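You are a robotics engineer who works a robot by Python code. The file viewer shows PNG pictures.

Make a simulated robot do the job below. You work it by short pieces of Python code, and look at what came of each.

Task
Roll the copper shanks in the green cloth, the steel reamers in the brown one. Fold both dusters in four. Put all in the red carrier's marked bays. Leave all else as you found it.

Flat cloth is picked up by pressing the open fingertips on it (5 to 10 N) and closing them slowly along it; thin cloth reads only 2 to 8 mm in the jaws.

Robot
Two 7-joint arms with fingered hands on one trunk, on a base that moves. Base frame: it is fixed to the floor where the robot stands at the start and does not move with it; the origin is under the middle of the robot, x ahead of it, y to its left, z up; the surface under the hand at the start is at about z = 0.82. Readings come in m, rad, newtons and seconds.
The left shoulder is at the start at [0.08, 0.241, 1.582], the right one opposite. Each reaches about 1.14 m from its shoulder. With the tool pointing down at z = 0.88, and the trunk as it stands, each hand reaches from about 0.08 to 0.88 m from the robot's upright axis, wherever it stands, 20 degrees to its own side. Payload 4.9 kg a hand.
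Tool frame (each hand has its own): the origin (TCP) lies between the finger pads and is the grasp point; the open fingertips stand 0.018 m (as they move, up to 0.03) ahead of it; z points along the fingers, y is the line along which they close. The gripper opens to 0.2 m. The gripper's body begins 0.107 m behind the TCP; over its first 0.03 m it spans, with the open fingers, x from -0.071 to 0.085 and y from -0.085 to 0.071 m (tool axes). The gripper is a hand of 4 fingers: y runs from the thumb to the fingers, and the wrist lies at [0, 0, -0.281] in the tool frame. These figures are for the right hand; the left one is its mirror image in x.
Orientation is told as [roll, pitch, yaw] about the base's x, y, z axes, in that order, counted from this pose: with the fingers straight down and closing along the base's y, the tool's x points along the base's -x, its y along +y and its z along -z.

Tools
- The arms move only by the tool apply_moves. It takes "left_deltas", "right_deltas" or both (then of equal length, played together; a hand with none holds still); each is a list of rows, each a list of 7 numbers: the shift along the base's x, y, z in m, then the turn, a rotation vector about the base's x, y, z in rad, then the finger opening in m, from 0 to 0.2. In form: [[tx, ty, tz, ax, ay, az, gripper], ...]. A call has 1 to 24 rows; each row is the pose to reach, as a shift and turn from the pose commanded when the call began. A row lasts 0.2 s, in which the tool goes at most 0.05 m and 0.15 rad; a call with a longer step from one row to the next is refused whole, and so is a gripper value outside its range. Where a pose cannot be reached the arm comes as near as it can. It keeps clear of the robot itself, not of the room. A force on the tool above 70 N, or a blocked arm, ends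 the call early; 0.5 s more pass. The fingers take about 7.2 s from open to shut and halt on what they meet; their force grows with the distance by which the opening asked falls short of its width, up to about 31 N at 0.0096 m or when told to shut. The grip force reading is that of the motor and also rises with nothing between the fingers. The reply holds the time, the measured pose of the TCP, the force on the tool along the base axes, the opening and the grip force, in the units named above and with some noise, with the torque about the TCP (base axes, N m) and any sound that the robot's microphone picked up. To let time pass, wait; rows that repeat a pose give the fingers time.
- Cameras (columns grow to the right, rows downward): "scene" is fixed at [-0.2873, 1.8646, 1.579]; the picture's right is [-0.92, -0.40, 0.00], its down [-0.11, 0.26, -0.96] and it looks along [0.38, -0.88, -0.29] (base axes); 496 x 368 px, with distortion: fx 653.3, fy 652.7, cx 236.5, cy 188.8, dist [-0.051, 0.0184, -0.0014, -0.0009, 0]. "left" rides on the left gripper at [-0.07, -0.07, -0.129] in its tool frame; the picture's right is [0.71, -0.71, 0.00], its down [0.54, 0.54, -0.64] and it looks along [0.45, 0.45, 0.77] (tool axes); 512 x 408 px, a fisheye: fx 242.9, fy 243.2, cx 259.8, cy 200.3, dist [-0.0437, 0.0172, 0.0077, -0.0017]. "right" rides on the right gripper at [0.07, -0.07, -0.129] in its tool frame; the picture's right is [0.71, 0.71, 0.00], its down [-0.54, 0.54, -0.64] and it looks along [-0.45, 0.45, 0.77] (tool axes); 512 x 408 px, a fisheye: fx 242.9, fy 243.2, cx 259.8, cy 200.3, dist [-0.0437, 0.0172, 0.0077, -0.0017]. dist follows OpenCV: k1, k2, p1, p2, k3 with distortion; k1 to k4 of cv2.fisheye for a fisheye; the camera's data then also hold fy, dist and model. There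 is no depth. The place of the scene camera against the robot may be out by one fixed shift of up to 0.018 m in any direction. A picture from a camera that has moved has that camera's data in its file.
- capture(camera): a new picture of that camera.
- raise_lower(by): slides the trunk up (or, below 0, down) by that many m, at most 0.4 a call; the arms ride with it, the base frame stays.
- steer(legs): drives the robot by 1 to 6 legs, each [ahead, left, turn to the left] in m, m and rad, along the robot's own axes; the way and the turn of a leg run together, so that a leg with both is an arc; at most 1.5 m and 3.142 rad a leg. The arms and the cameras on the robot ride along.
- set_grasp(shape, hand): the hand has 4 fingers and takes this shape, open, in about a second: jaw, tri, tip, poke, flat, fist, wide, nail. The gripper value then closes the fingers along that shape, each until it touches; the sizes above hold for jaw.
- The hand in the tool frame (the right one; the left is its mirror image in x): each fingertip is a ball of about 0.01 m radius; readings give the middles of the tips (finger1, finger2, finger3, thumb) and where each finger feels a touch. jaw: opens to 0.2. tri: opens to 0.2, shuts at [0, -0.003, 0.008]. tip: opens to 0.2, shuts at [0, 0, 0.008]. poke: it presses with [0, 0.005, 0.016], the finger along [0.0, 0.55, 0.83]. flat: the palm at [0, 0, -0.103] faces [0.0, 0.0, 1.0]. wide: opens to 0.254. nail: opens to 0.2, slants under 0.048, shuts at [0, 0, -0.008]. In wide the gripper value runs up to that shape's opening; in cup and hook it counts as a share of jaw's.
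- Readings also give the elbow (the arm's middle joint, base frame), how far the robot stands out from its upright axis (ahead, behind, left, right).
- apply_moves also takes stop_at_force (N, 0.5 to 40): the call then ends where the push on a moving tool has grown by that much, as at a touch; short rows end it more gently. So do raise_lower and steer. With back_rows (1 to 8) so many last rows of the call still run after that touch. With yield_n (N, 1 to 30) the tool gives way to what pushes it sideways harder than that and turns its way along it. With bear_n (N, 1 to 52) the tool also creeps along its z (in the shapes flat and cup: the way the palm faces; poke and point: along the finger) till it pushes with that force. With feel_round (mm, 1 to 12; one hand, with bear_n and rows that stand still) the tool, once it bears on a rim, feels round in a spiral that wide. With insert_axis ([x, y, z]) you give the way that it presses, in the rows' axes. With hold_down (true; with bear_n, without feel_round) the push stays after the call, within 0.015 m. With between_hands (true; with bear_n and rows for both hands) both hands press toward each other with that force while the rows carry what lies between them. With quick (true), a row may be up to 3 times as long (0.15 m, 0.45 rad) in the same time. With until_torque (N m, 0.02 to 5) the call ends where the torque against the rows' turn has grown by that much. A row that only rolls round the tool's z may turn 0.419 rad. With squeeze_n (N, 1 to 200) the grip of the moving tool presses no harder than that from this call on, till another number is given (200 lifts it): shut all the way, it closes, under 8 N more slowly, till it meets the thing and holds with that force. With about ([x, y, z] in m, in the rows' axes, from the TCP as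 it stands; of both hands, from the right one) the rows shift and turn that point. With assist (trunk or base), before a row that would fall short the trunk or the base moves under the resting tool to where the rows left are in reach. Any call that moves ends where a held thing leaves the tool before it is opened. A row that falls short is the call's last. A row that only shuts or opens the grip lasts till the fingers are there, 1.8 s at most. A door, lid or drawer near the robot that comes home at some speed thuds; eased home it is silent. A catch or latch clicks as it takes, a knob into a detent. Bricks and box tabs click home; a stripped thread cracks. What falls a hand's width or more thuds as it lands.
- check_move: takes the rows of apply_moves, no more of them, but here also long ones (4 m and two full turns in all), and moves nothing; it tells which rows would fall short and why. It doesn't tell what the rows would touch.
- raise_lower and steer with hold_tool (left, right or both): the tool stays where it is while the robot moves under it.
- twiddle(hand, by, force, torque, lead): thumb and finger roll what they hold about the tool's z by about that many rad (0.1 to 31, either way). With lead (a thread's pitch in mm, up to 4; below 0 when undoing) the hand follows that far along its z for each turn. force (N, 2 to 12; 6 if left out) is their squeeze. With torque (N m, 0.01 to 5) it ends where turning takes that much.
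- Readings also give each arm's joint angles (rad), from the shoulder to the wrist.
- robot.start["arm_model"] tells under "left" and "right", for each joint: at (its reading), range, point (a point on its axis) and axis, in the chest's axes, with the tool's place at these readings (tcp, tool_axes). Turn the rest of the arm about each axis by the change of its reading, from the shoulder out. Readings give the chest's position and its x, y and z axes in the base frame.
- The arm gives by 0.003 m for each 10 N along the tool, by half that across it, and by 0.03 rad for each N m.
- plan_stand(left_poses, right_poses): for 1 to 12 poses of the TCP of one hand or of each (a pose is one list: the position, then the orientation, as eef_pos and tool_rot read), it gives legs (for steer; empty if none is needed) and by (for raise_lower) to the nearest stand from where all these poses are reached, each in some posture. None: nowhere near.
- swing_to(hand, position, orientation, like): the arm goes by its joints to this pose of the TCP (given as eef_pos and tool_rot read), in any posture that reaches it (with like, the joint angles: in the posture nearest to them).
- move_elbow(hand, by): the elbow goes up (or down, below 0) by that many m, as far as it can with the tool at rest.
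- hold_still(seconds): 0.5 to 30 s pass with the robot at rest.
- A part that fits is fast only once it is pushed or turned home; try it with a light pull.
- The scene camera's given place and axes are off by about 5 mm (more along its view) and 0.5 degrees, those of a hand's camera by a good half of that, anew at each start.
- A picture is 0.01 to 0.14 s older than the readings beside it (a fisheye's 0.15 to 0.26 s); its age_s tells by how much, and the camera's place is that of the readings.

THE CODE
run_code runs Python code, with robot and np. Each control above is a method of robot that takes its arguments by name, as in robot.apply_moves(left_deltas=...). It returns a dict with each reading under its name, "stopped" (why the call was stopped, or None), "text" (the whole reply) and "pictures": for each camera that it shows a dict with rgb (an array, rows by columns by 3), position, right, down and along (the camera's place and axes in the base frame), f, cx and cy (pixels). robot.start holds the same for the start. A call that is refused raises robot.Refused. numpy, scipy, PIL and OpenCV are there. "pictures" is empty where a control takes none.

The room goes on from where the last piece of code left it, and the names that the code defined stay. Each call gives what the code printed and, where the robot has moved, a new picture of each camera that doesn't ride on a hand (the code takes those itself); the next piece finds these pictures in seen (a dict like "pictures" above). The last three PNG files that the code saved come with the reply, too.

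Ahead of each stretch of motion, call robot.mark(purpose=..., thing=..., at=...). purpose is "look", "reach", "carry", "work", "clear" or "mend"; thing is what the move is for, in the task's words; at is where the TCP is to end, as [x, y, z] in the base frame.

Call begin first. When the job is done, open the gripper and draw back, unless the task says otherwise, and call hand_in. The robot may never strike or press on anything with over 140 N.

Request:
begin()

```text
The code runs in /workdir/runs/start0.
clock: 0.0
left_eef_pos: [0.6301, 0.0532, 1.0243]
left_tool_rot: [0.002, 0.002, 0.0]
left_wrist_force: [0.0, 0.0, 0.0]
left_ft_torque: [0.0, 0.0, 0.0]
left_finger_gap: 0.1998
left_grip_force: 0.1
left_shape: jaw
left_fingertips: [[-0.1097, -0.0004, 0.0069], [-0.0007, 0.11, 0.0083], [0.1101, -0.0006, 0.0082], [0.0006, -0.1102, 0.0086]]
left_joint angles: [-1.232, 0.813, 1.473, 1.672, -0.815, -1.71, 1.227]
left_elbow: [0.227, -0.054, 1.277]
right_eef_pos: [0.563, -0.5877, 0.9632]
right_tool_rot: [0.0, 0.0, 0.0]
right_wrist_force: [0.0, 0.0, 0.0]
right_ft_torque: [0.0, 0.0, 0.0]
right_finger_gap: 0.1998
right_grip_force: 0.2
right_shape: jaw
right_fingertips: [[0.1089, 0.0, 0.0077], [0.0003, 0.1092, 0.008], [-0.1088, -0.0001, 0.008], [0.0001, -0.1099, 0.0074]]
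right_joint angles: [1.438, 0.604, -1.251, 1.534, 0.574, -1.716, -1.726]
right_elbow: [0.154, -0.498, 1.221]
trunk travel left (down, up): [-0.599, 0.241]
robot x, y, heading: [-0.0, -0.0012, -0.003]
stands out: [0.75, 0.3, 0.34, 0.71]
chest position: [0.0054, -0.0044, 1.5814]
chest axes: [[1.0, -0.0001, -0.0035], [0.0001, 1.0, 0.0028], [0.0035, -0.0028, 1.0]]
at 0 s; pictures: scene
```

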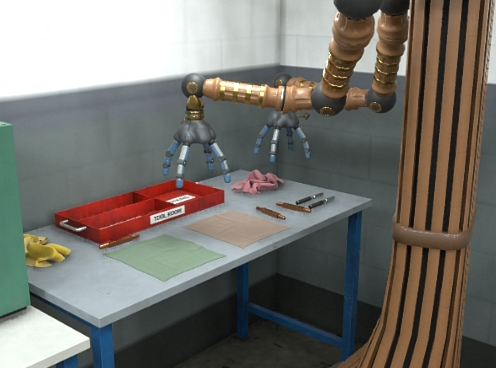

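```python
from PIL import Image
import cv2
print(robot.start.keys())
def cap(cam, name=None, scale=2):
    r = robot.capture(camera=cam)
    p = r['pictures'][cam]
    im = Image.fromarray(p['rgb'])
    im = im.resize((im.width*scale, im.height*scale), Image.LANCZOS)
    im.save((name or cam)+'.png')
    return p
S0=cap('scene',scale=3); L0=cap('left'); R0=cap('right')
for p in (S0,L0,R0):
    print({k:v for k,v in p.items() if k!='rgb'})
print(robot.start['arm_model'])
```

```text
dict_keys(['stopped', 'text', 'clock', 'left_eef_pos', 'left_tool_rot', 'left_wrist_force', 'left_ft_torque', 'left_finger_gap', 'left_grip_force', 'left_shape', 'left_fingertips', 'left_joint angles', 'left_elbow', 'right_eef_pos', 'right_tool_rot', 'right_wrist_force', 'right_ft_torque', 'right_finger_gap', 'right_grip_force', 'right_shape', 'right_fingertips', 'right_joint angles', 'right_elbow', 'trunk travel left (down, up)', 'robot x, y, heading', 'stands out', 'chest position', 'chest axes', 'pictures', 'arm_model'])
{'position': array([-0.2873,  1.8646,  1.579 ]), 'right': array([-0.9167, -0.3995,  0.    ]), 'down': array([-0.1144,  0.2626, -0.9581]), 'along': array([ 0.3827, -0.8783, -0.2865]), 'f': 653.3, 'cx': 236.5, 'cy': 188.8, 'fy': 652.7, 'dist': array([-0.051 ,  0.0184, -0.0014, -0.0009,  0.    ]), 'model': 'radial', 'age_s': 0.096}
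{'position': array([ 0.6994, -0.0171,  1.1524]), 'right': array([-0.7065, -0.7077,  0.0011]), 'down': array([-0.5405,  0.5405,  0.6448]), 'along': array([-0.4569,  0.4549, -0.7644]), 'f': 242.9, 'cx': 259.8, 'cy': 200.3, 'fy': 243.2, 'dist': array([-0.0437,  0.0172,  0.0077, -0.0017]), 'model': 'fisheye', 'age_s': 0.196}
{'position': array([ 0.4933, -0.6581,  1.0919]), 'right': array([-7.074e-01,  7.068e-01,  2.000e-04]), 'down': array([0.5419, 0.5423, 0.642 ]), 'along': array([ 0.4538,  0.4543, -0.7667]), 'f': 242.9, 'cx': 259.8, 'cy': 200.3, 'fy': 243.2, 'dist': array([-0.0437,  0.0172,  0.0077, -0.0017]), 'model': 'fisheye', 'age_s': 0.172}
{'left': {'at': [-1.2329, 0.81245, 1.47219, 1.67272, -0.81577, -1.71112, 1.22697], 'range': [[-1.8675, 1.8675], [-1.15192, 2.16421], [-2.56563, 2.56563], [0.03491, 2.56563], [-2.86234, 2.86234], [-2.00713, 2.00713], [-3.00197, 3.00197]], 'point': [[0.0742, 0.2456, 0.11], [0.0745, 0.2453, -0.0003], [0.1071, 0.1532, -0.0922], [0.223, -0.0508, -0.3035], [0.3601, -0.0338, -0.3125], [0.6215, 0.0602, -0.2722], [0.6219, 0.0599, -0.3422]], 'axis': [[-0.0035, 0.0028, 1.0], [-0.9435, -0.3315, -0.0023], [-0.243, 0.6869, 0.6849], [0.1315, -0.6762, 0.7248], [-0.9314, -0.3347, -0.1433], [0.3374, -0.9413, 0.006], [-0.0053, 0.0045, 1.0]], 'slides': [False, False, False, False, False, False, False], 'tcp': [0.623, 0.0589, -0.5529], 'tool_axes': [[-1.0, -0.0003, -0.0053], [-0.0003, 1.0, -0.0045], [0.0053, -0.0045, -1.0]]}, 'right': {'at': [1.43885, 0.60406, -1.25105, 1.5338, 0.57404, -1.71531, -1.72543], 'range': [[-1.8675, 1.8675], [-1.15192, 2.16421], [-2.56563, 2.56563], [0.03491, 2.56563], [-2.86234, 2.86234], [-2.00713, 2.00713], [-3.00197, 3.00197]], 'point': [[0.0742, -0.2362, 0.1114], [0.0745, -0.2365, 0.0011], [0.0849, -0.3124, -0.1091], [0.1496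, -0.4948, -0.3586], [0.2803, -0.538, -0.3728], [0.5545, -0.5806, -0.3303], [0.555, -0.5811, -0.4003]], 'axis': [[0.0035, -0.0028, -1.0], [-0.9913, -0.1316, -0.0031], [0.0776, -0.5653, -0.8212], [-0.2105, -0.8144, 0.5408], [0.9767, -0.1518, 0.1517], [-0.1543, -0.988, 0.0048], [0.0069, -0.006, -1.0]], 'slides': [False, False, False, False, False, False, False], 'tcp': [0.5564, -0.5823, -0.611], 'tool_axes': [[-1.0, 0.0002, -0.0069], [0.0002, 1.0, -0.006], [0.0069, -0.006, -1.0]]}}
at 0 s; pictures: scene.png, left.png, right.png
```

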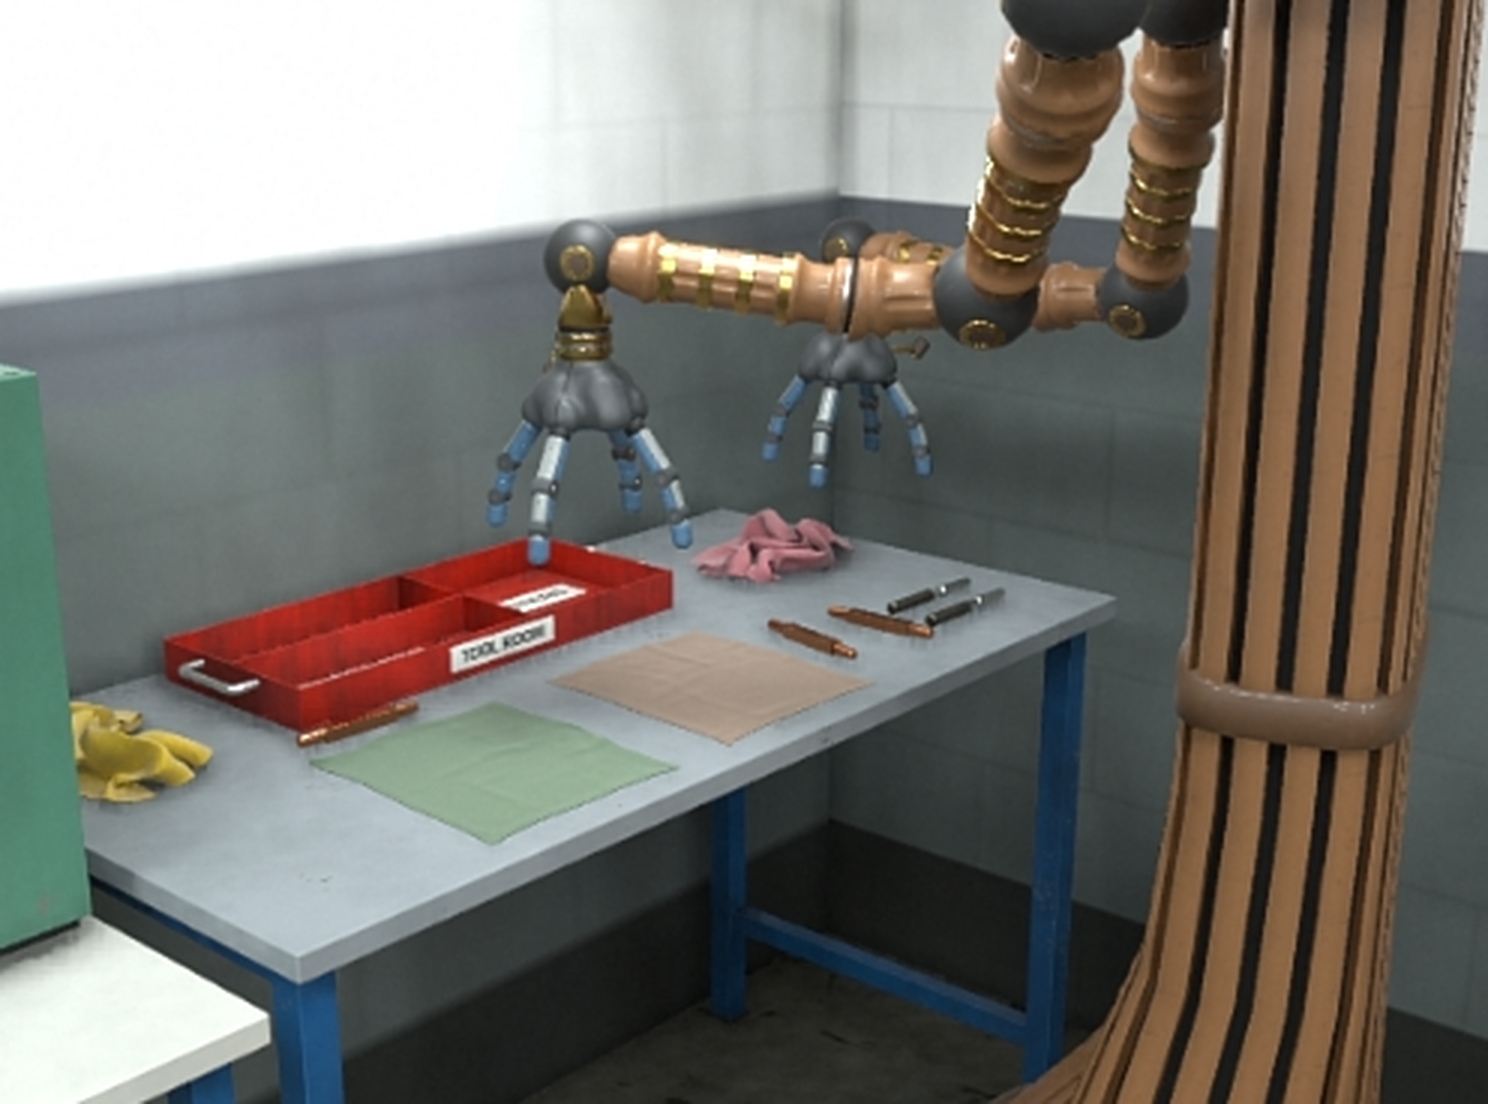

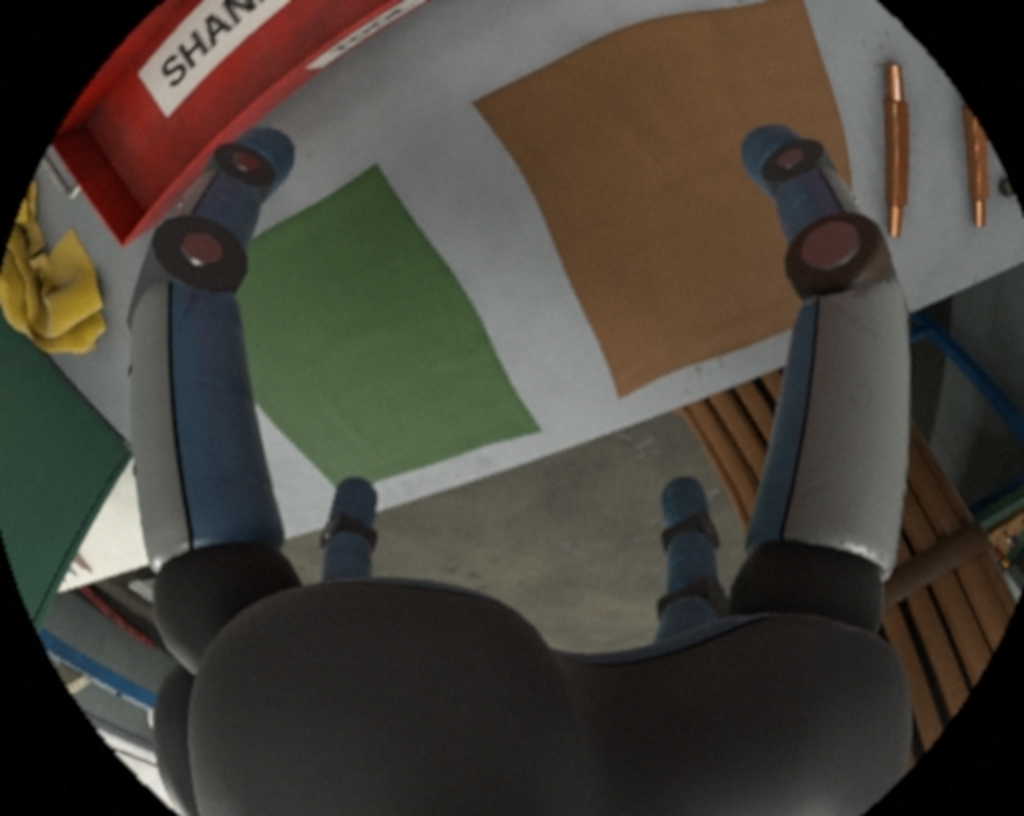

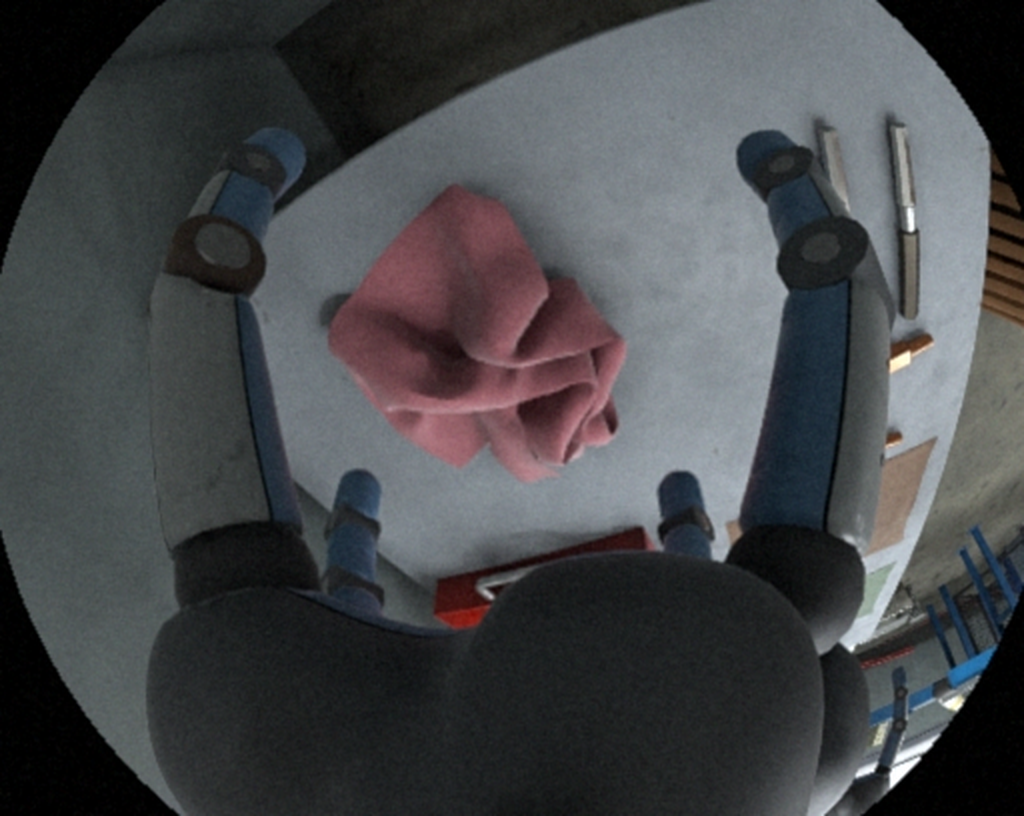

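```python
from scipy.spatial.transform import Rotation as Rot
from PIL import ImageDraw
def proj(p, P):
    P=np.asarray(P,float); d=P-p['position']
    x=d@p['right']; y=d@p['down']; z=d@p['along']
    k=p['dist']
    if p['model']=='fisheye':
        r=np.hypot(x,y); th=np.arctan2(r,z)
        td=th*(1+k[0]*th**2+k[1]*th**4+k[2]*th**6+k[3]*th**8)
        s=td/np.maximum(r,1e-9)
        u=p['f']*x*s+p['cx']; v=p['fy']*y*s+p['cy']
        u=np.where(th>1.4,-1000,u)
    else:
        a=x/z;b=y/z;r2=a*a+b*b
        rad=1+k[0]*r2+k[1]*r2**2+k[4]*r2**3
        u=p['f']*(a*rad+2*k[2]*a*b+k[3]*(r2+2*a*a))+p['cx']
        v=p['fy']*(b*rad+k[2]*(r2+2*b*b)+2*k[3]*a*b)+p['cy']
    return np.stack([u,v],-1)
def ray(p,u,v):
    K=np.array([[p['f'],0,p['cx']],[0,p['fy'],p['cy']],[0,0,1]])
    pt=np.array([[[u,v]]],float)
    if p['model']=='fisheye':
        a=(u-p['cx'])/p['f']; b=(v-p['cy'])/p['fy']; td=np.hypot(a,b); th=td;k=p['dist']
        for i in range(30):
            th=td/(1+k[0]*th**2+k[1]*th**4+k[2]*th**6+k[3]*th**8)
        s=np.sin(th)/max(td,1e-9)
        d=a*s*p['right']+b*s*p['down']+np.cos(th)*p['along']
    else:
        a,b=cv2.undistortPoints(pt,K,p['dist'])[0,0]
        d=a*p['right']+b*p['down']+p['along']
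    return d/np.linalg.norm(d)
def hit(p,u,v,z=0.82):
    d=ray(p,u,v); t=(z-p['position'][2])/d[2]
    return p['position']+t*d
def tri(obs):
    A=np.zeros((3,3));b=np.zeros(3)
    for p,u,v in obs:
        d=ray(p,u,v);M=np.eye(3)-np.outer(d,d);A+=M;b+=M@p['position']
    X=np.linalg.solve(A,b)
    return X,[np.round(proj(p,X)-[u,v],1) for p,u,v in obs]
def ortho(p,x0,x1,y0,y1,z=0.82,res=0.001,name=None,grid=0.05,gain=1.0):
    # up = +x, left = +y
    xs=np.arange(x1,x0,-res); ys=np.arange(y1,y0,-res)
    X,Y=np.meshgrid(xs,ys,indexing='ij')
    uv=proj(p,np.stack([X,Y,np.full_like(X,z)],-1)).astype(np.float32)
    im=cv2.remap(p['rgb'],uv[...,0],uv[...,1],cv2.INTER_CUBIC)
    im=np.clip(im.astype(float)*gain,0,255).astype(np.uint8)
    I=Image.fromarray(im); D=ImageDraw.Draw(I,'RGBA')
    if grid:
        for x in np.arange(np.ceil(x0/grid)*grid,x1,grid):
            r=(x1-x)/res; D.line([(0,r),(I.width,r)],fill=(255,255,0,60)); D.text((2,r),'%.2f'%x,fill=(255,255,0,255))
        for y in np.arange(np.ceil(y0/grid)*grid,y1,grid):
            c=(y1-y)/res; D.line([(c,0),(c,I.height)],fill=(255,255,0,60)); D.text((c+2,2),'%.2f'%y,fill=(255,255,0,255))
    if name: I.save(name+'.png')
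    return I
ortho(S0,0.1,1.25,-1.0,0.8,res=0.0012,name='o1',grid=0.1)
ortho(L0,0.1,1.25,-1.0,0.8,res=0.0012,name='o2',grid=0.1,gain=1.4)
ortho(R0,0.1,1.25,-1.0,0.8,res=0.0012,name='o3',grid=0.1,gain=1.4)
```

```text
at 0 s; pictures: o1.png, o2.png, o3.png
```

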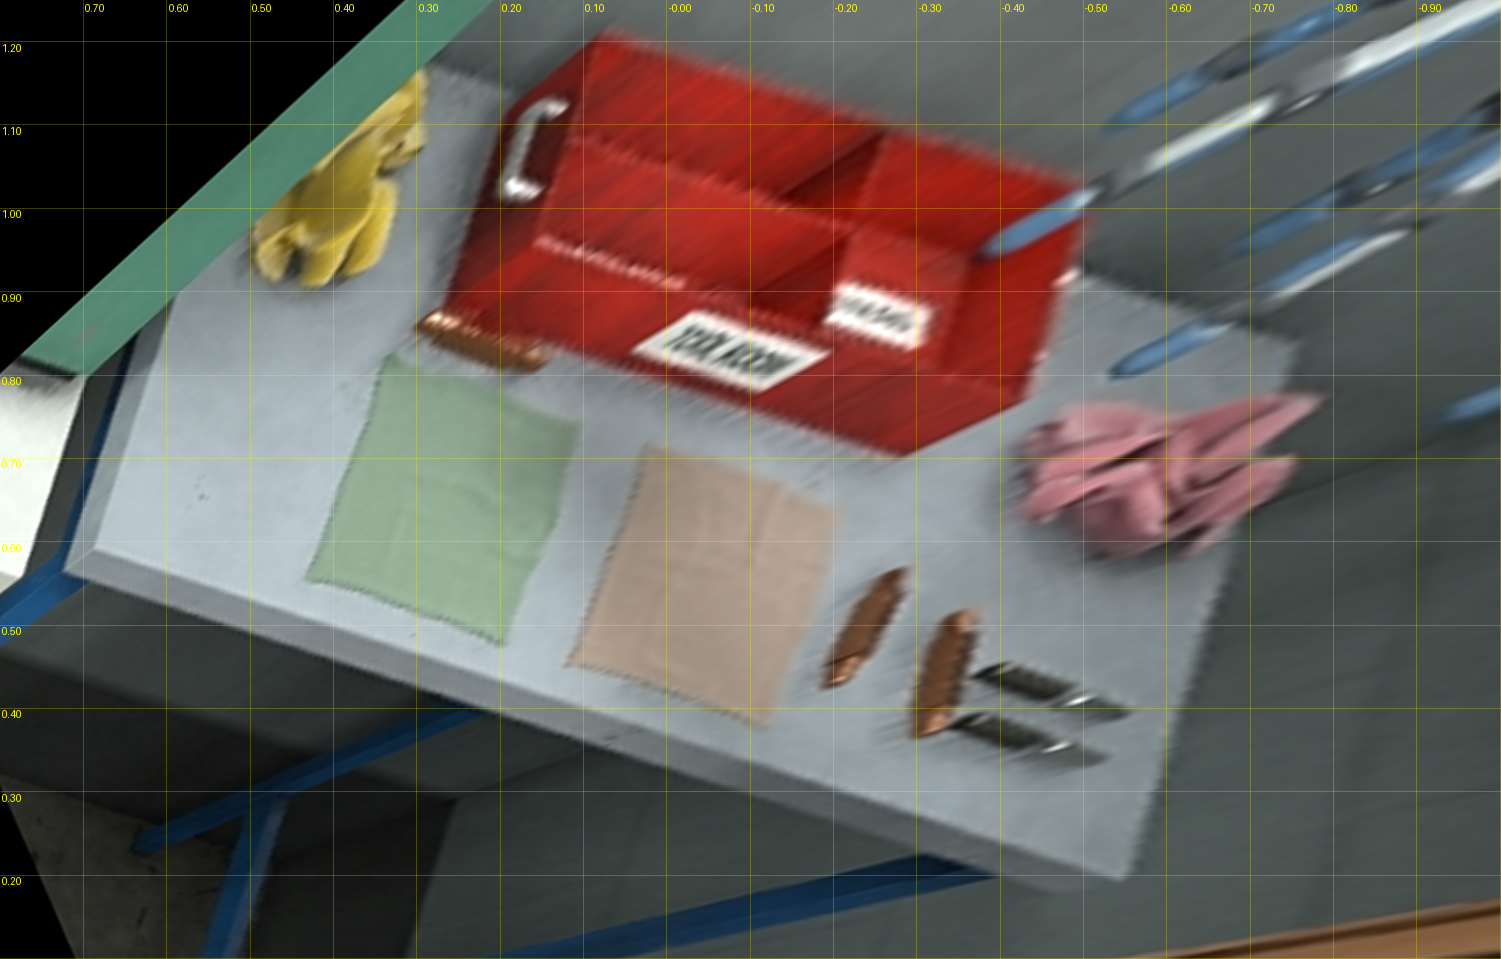

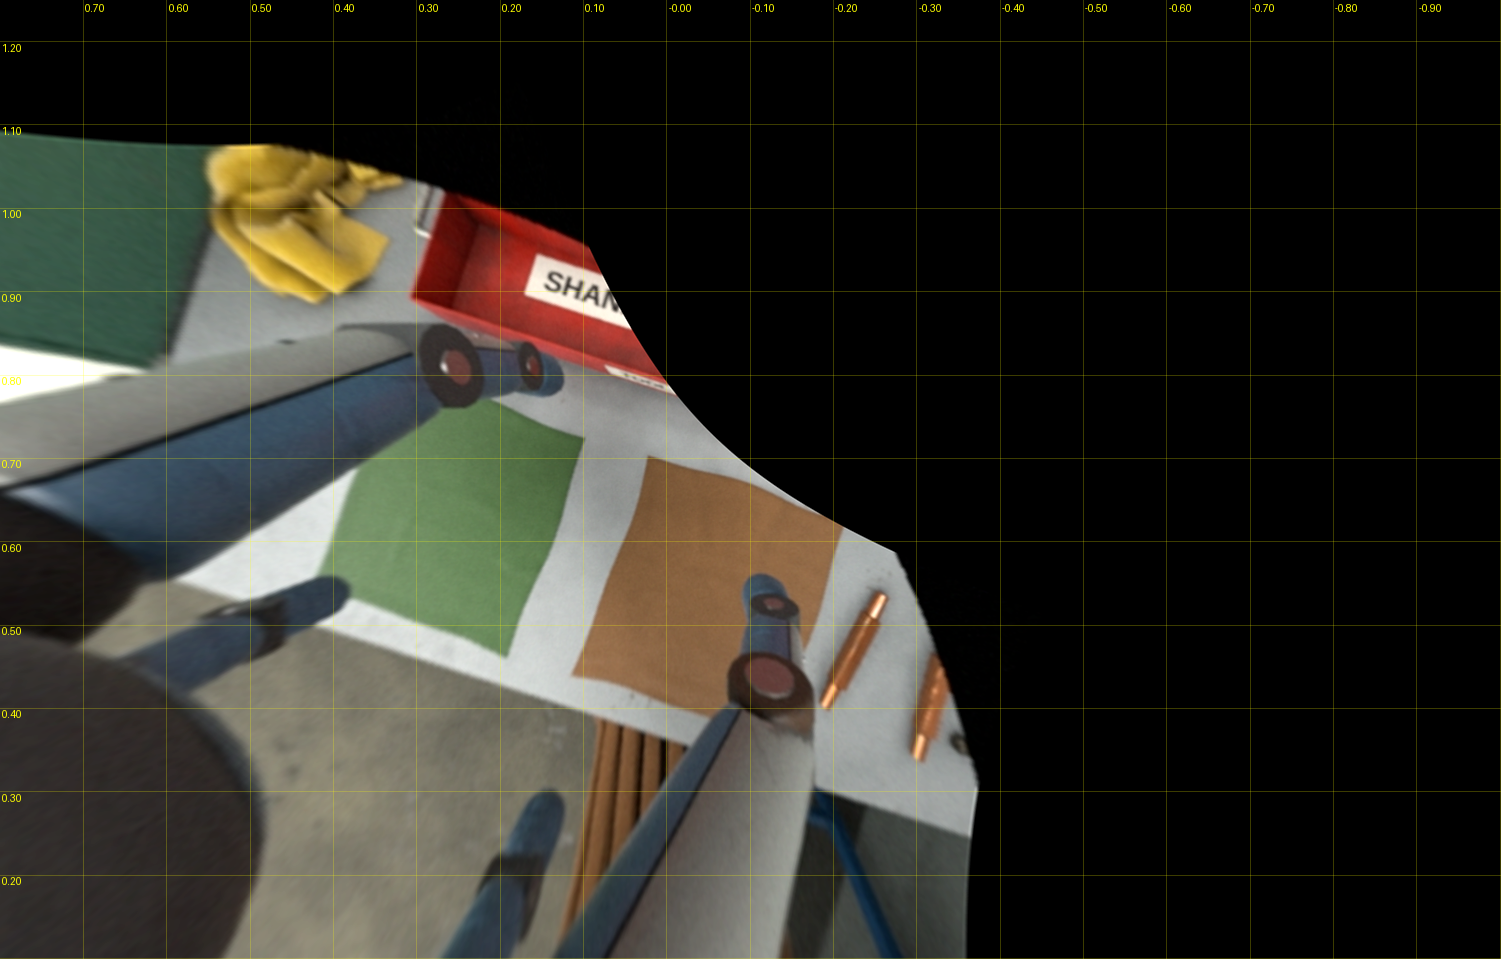

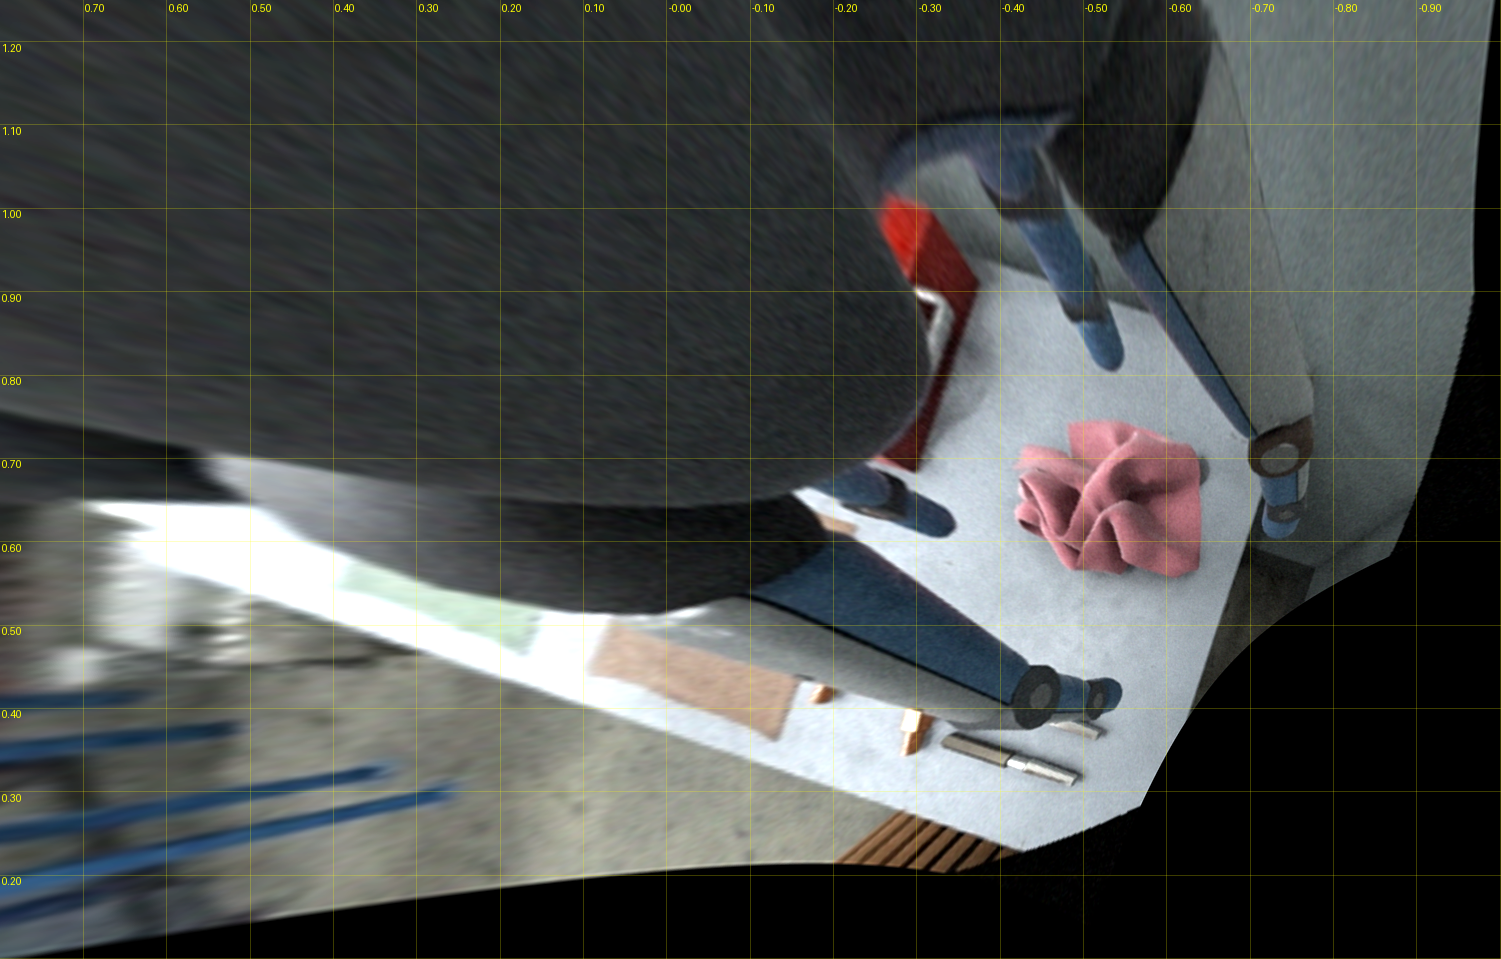

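```python
import time
def capavg(cam,n=4):
    ps=[robot.capture(camera=cam)['pictures'][cam] for i in range(n)]
    p=dict(ps[-1]); p['rgb']=np.mean([q['rgb'].astype(float) for q in ps],0).round().astype(np.uint8)
    return p
def crop(p,u0,v0,u1,v1,s=4,name='c',gain=1.0,gamma=1.0):
    a=p['rgb'][v0:v1,u0:u1].astype(float)/255
    a=np.clip((a*gain)**gamma,0,1)
    I=Image.fromarray((a*255).astype(np.uint8)).resize(((u1-u0)*s,(v1-v0)*s),Image.BICUBIC)
    I.save(name+'.png'); return I
t=time.time()
S0=capavg('scene',6); L0=capavg('left',4); R0=capavg('right',4)
print(time.time()-t)
crop(S0,0,155,380,330,4,'c1')
crop(R0,140,40,500,260,4,'c2',1.5)
crop(L0,0,0,200,220,5,'c3',1.6)
```

```text
6.7493414878845215
at 0 s; pictures: c1.png, c2.png, c3.png
```

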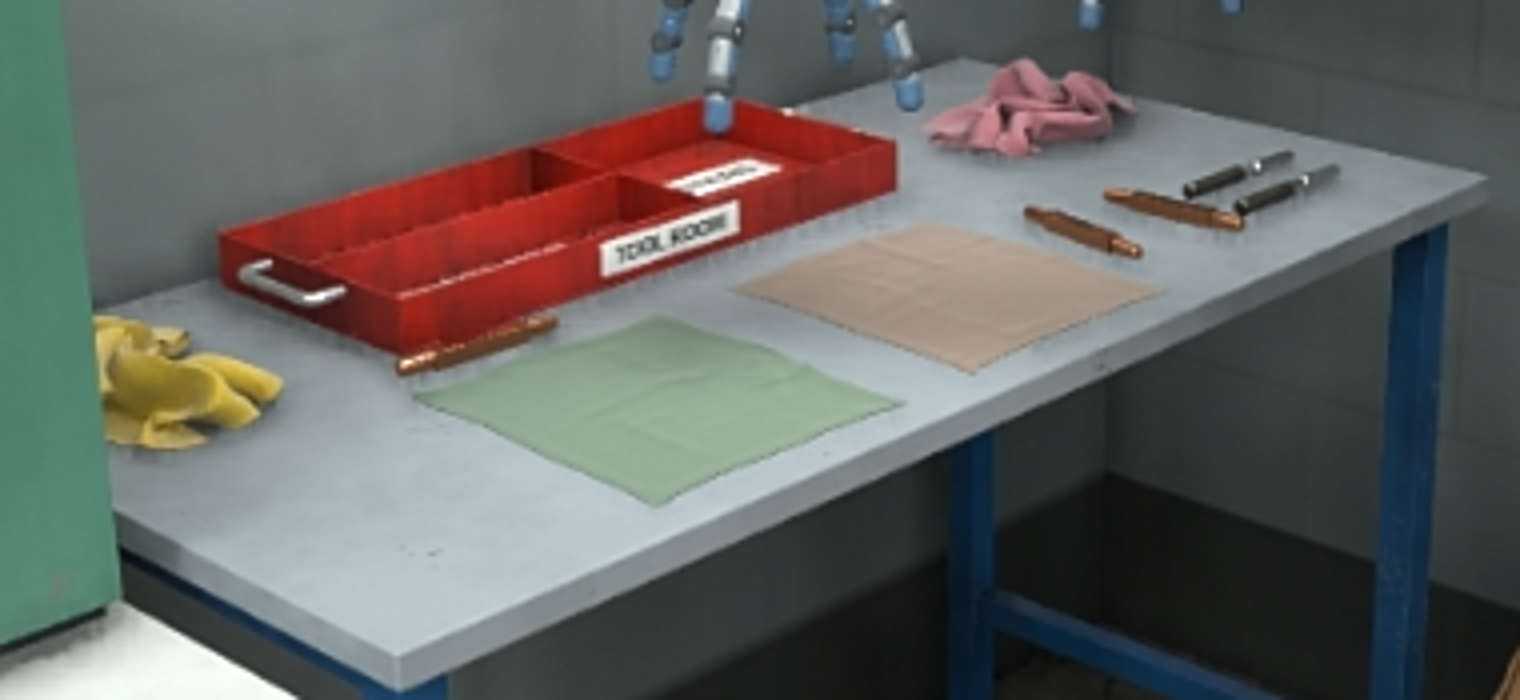

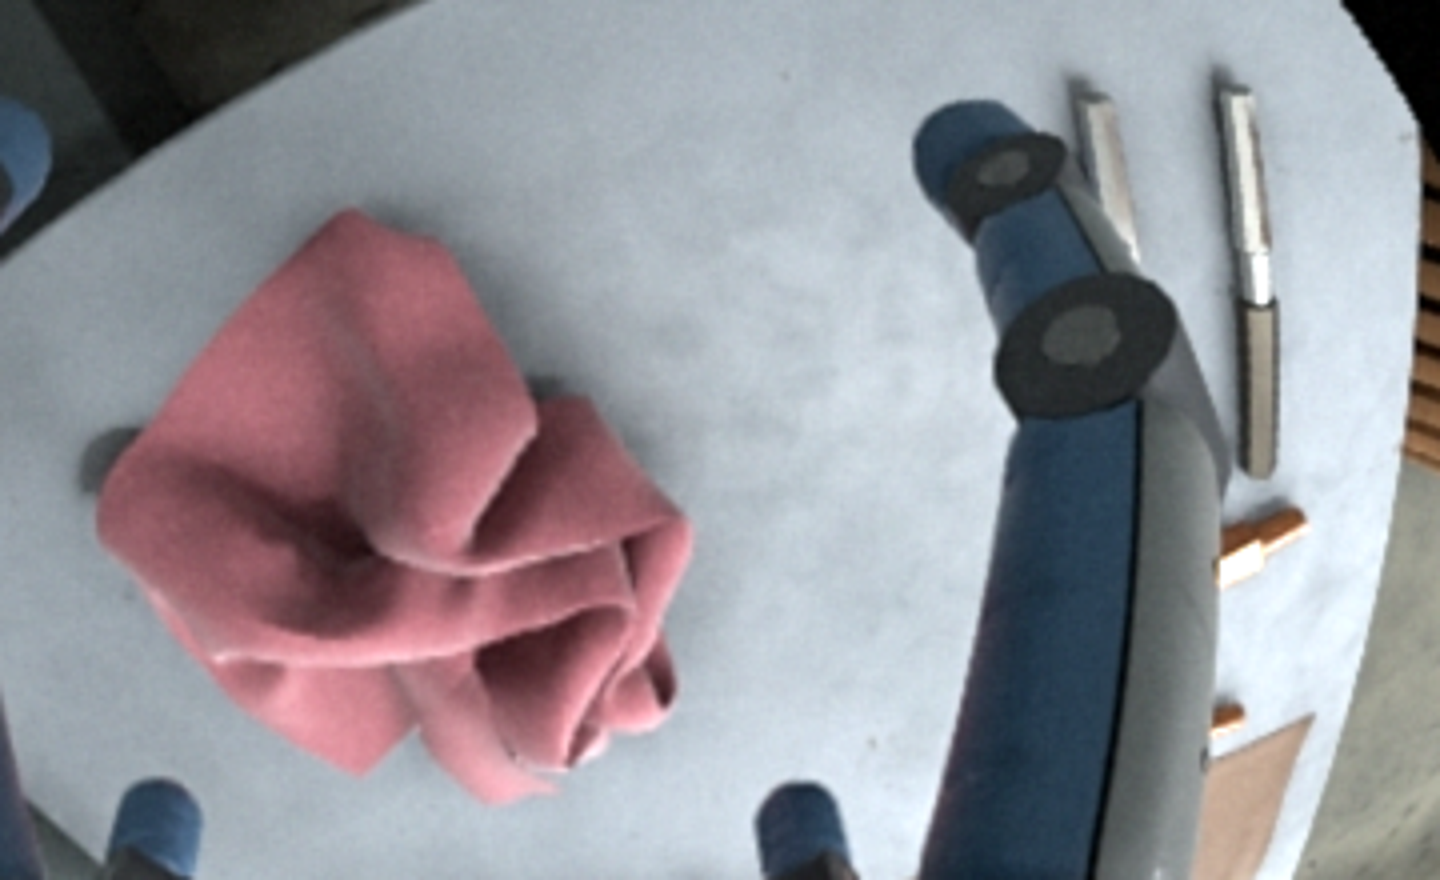

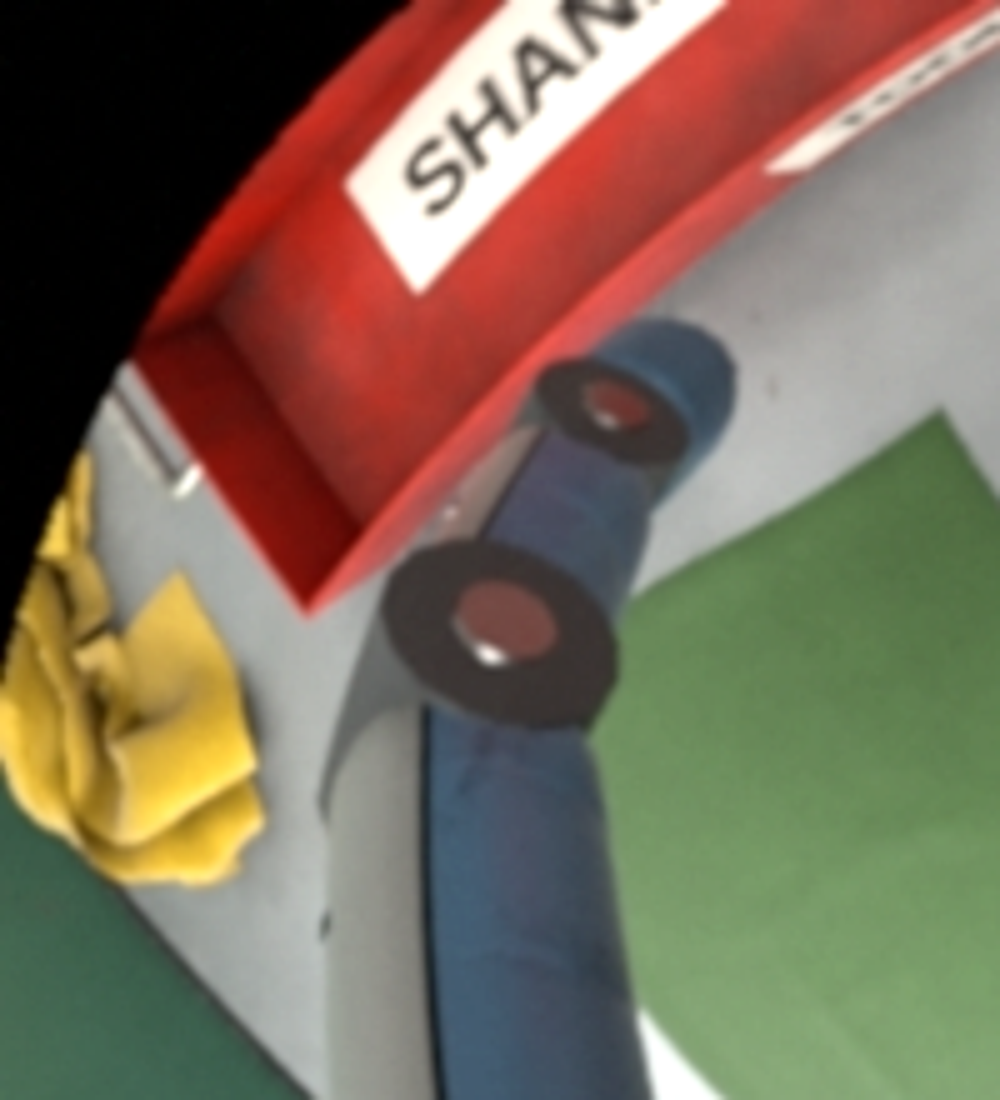

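```python
# table edge from left cam
for uv in [(285/2,541/2),(500/2,463/2),(680/2,409/2),(790/2,372/2),(915/2,312/2),(1020/2,265/2)]:
    print(hit(L0,*uv).round(3))
# correspondences scene / left / right
sc=lambda x,y:((x+0.5)/4-0.5,(y+0.5)/4-0.5+155)
h2=lambda x,y:((x+0.5)/2-0.5,(y+0.5)/2-0.5)
pairs=[('g far right',sc(657,316),L0,h2(376,163)),('g near right',sc(906,403),L0,h2(541,430)),
('b far left',sc(733,289),L0,h2(473,103)),('b near left',sc(974,374),L0,h2(619,398)),
('b near right',sc(1166,291),R0,h2(937,437)),('carrier top nl',sc(398,298),L0,(308/5-.4,617/5-.4))]
for n,s,p,q in pairs:
    X,e=tri([(S0,*s),(p,*q)]); print(n,X.round(4),e,hit(S0,*s).round(3),hit(p,*q).round(3))
for n,c in [('nl',(398,655)),('nr',(1488,176)),('fr',(958,60))]:
    print(n,hit(S0,*sc(*c)).round(3))
st=robot.start
# fingertips in scene
def Rtool(rpy): return Rot.from_euler('xyz',rpy).as_matrix()@np.diag([-1,1,-1.])
for h in ('left','right'):
    R=Rtool(st[h+'_tool_rot']); P=np.array(st[h+'_eef_pos'])+np.array(st[h+'_fingertips'])@R.T
    print(h,(proj(S0,P)*3+1).round())
```

```text
[0.551 0.597 0.82 ]
[0.456 0.253 0.82 ]
[0.386 0.08  0.82 ]
[ 0.342 -0.029  0.82 ]
[ 0.3   -0.185  0.82 ]
[ 0.243 -0.359  0.82 ]
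g far right [0.7324 0.1036 0.8181] [array([2.6, 0.5]), array([-5.7, -1. ])] [0.74  0.107 0.82 ] [0.725 0.099 0.82 ]
g near right [0.469  0.1928 0.8218] [array([ 2. , -0.6]), array([-3. , -1.2])] [0.474 0.196 0.82 ] [0.462 0.192 0.82 ]
b far left [0.7072 0.0248 0.8207] [array([1.5, 0.1]), array([-3.7, -0.9])] [0.713 0.025 0.82 ] [0.703 0.023 0.82 ]
b near left [0.4468 0.1162 0.8213] [array([ 1.6, -0.7]), array([-2.7, -1.2])] [0.45  0.121 0.82 ] [0.44  0.115 0.82 ]
b near right [ 0.3673 -0.1223  0.8183] [array([2.5, 0.3]), array([-2.3,  2.6])] [ 0.374 -0.117  0.82 ] [ 0.361 -0.129  0.82 ]
carrier top nl [0.8727 0.2694 0.8658] [array([1.8, 1.5]), array([-3.9,  0.3])] [0.961 0.158 0.82 ] [0.891 0.308 0.82 ]
nl [0.592 0.686 0.82 ]
nr [ 0.194 -0.549  0.82 ]
fr [ 0.836 -0.743  0.82 ]
left [[512. 517.]
 [552. 555.]
 [695. 540.]
 [646. 505.]]
right [[935. 469.]
 [830. 480.]
 [783. 454.]
 [884. 444.]]
at 0 s; pictures: none, as the robot has not moved
```

```python
from scipy.optimize import least_squares
obs3=[];obs2=[]
tipsobs={'left':[(497,516),(538,552),(682,537),(631,501)],'right':[(924,465),(819,477),(771,450),(871,441)]}
for h in ('left','right'):
    R=Rtool(st[h+'_tool_rot']); P=np.array(st[h+'_eef_pos'])+np.array(st[h+'_fingertips'])@R.T
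    for X,o in zip(P,tipsobs[h]): obs3.append(X); obs2.append((np.array(o)-1)/3)
for n,s,p,q in pairs[:5]:
    obs3.append(hit(p,*q,z=0.821)); obs2.append(s)
obs3=np.array(obs3);obs2=np.array(obs2)
Sraw={k:v for k,v in S0.items() if k!='rgb'}
def corr(p,x):
    q=dict(p);R=Rot.from_rotvec(x[3:]).as_matrix()
    q['position']=Sraw['position']+x[:3]
    for k in('right','down','along'): q[k]=R@Sraw[k]
    return q
f=lambda x:np.r_[(proj(corr(S0,x),obs3)-obs2).ravel()/0.5,x[:3]/0.012,x[3:]/0.008]
sol=least_squares(f,np.zeros(6)); SC=sol.x; print(SC.round(4),(proj(corr(S0,SC),obs3)-obs2).round(1).tolist())
S0=corr(S0,SC)
def scene(n=3): return corr(capavg('scene',n),SC)
PHI=np.radians(-17.7)
RT=Rot.from_rotvec([0,0,PHI]).as_matrix()   # table->base
def T2B(p): return RT@np.asarray(p,float)
def B2T(p): return RT.T@np.asarray(p,float)
def ot(p,x0,x1,y0,y1,z=0.82,res=0.001,name=None,grid=0.05,gain=1.0,gamma=1.0):
    q=dict(p)
    for k in('position','right','down','along'): q[k]=B2T(p[k])
    if gamma!=1.0: q['rgb']=(255*(p['rgb']/255.)**gamma).astype(np.uint8)
    return ortho(q,x0,x1,y0,y1,z,res,name,grid,gain)
def hitT(p,u,v,z=0.82): return B2T(hit(p,u,v,z))
def projT(p,P): return proj(p,np.asarray(P,float)@RT.T)
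for n,c in [('nl',(398,655)),('nr',(1488,176)),('fr',(958,60))]:
    print(n,hitT(S0,*sc(*c)).round(3))
for n,c in [('top nl',(398,298)),('top fl',(219,234)),('top nr',(897,139)),('top fr',(720,96)),('div mid',(617,173)),('div far',(533,148)),('div near',(706,199))]:
    print(n,hitT(S0,*sc(*c),z=0.868).round(3))
for n,c in [('bot fl',(220,286)),('bot nr',(897,190)),('bot nl',(398,353))]:
    print(n,hitT(S0,*sc(*c)).round(3))
print(hitT(L0,308/5-.4,617/5-.4,0.868))
for n,c in [('s1a',(399,367)),('s1b',(557,322)),('s2a',(1026,212)),('s2b',(1141,252)),('s3a',(1105,194)),('s3b',(1244,225)),('r1a',(1187,190)),('r1b',(1292,156)),('r2a',(1238,207)),('r2b',(1338,171))]:
    print(n,hitT(S0,*sc(*c),z=0.829).round(3))
ot(S0,0.3,1.1,-0.55,0.9,res=0.001,name='o1',grid=0.1)
ot(L0,0.3,0.9,-0.3,0.65,res=0.0007,name='o2',grid=0.05,gain=1.4)
```

```text
[ 0.0071 -0.0153  0.001   0.0025  0.0028 -0.0066] [[0.0, -0.2], [0.1, 0.7], [0.1, 0.5], [0.4, 0.8], [-0.2, 0.4], [-0.2, -0.1], [-0.0, 0.3], [0.4, 0.0], [0.6, -0.6], [-0.1, 0.1], [-1.6, -0.2], [-0.6, -0.4], [1.2, -1.3]]
nl [0.352 0.82  0.82 ]
nr [ 0.336 -0.465  0.82 ]
fr [ 0.996 -0.453  0.82 ]
top nl [0.747 0.51  0.868]
top fl [0.983 0.513 0.868]
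top nr [ 0.739 -0.066  0.868]
top fr [ 0.969 -0.059  0.868]
div mid [0.858 0.178 0.868]
div far [0.974 0.178 0.868]
div near [0.744 0.178 0.868]
bot fl [0.989 0.513 0.82 ]
bot nr [ 0.735 -0.06   0.82 ]
bot nl [0.753 0.509 0.82 ]
[0.74331128 0.51123711 0.868     ]
s1a [0.71  0.54  0.829]
s1b [0.692 0.396 0.829]
s2a [ 0.585 -0.069  0.829]
s2b [ 0.441 -0.049  0.829]
s3a [ 0.563 -0.157  0.829]
s3b [ 0.415 -0.168  0.829]
r1a [ 0.513 -0.217  0.829]
r1b [ 0.499 -0.371  0.829]
r2a [ 0.448 -0.207  0.829]
r2b [ 0.439 -0.359  0.829]
at 0 s; pictures: o1.png, o2.png
```

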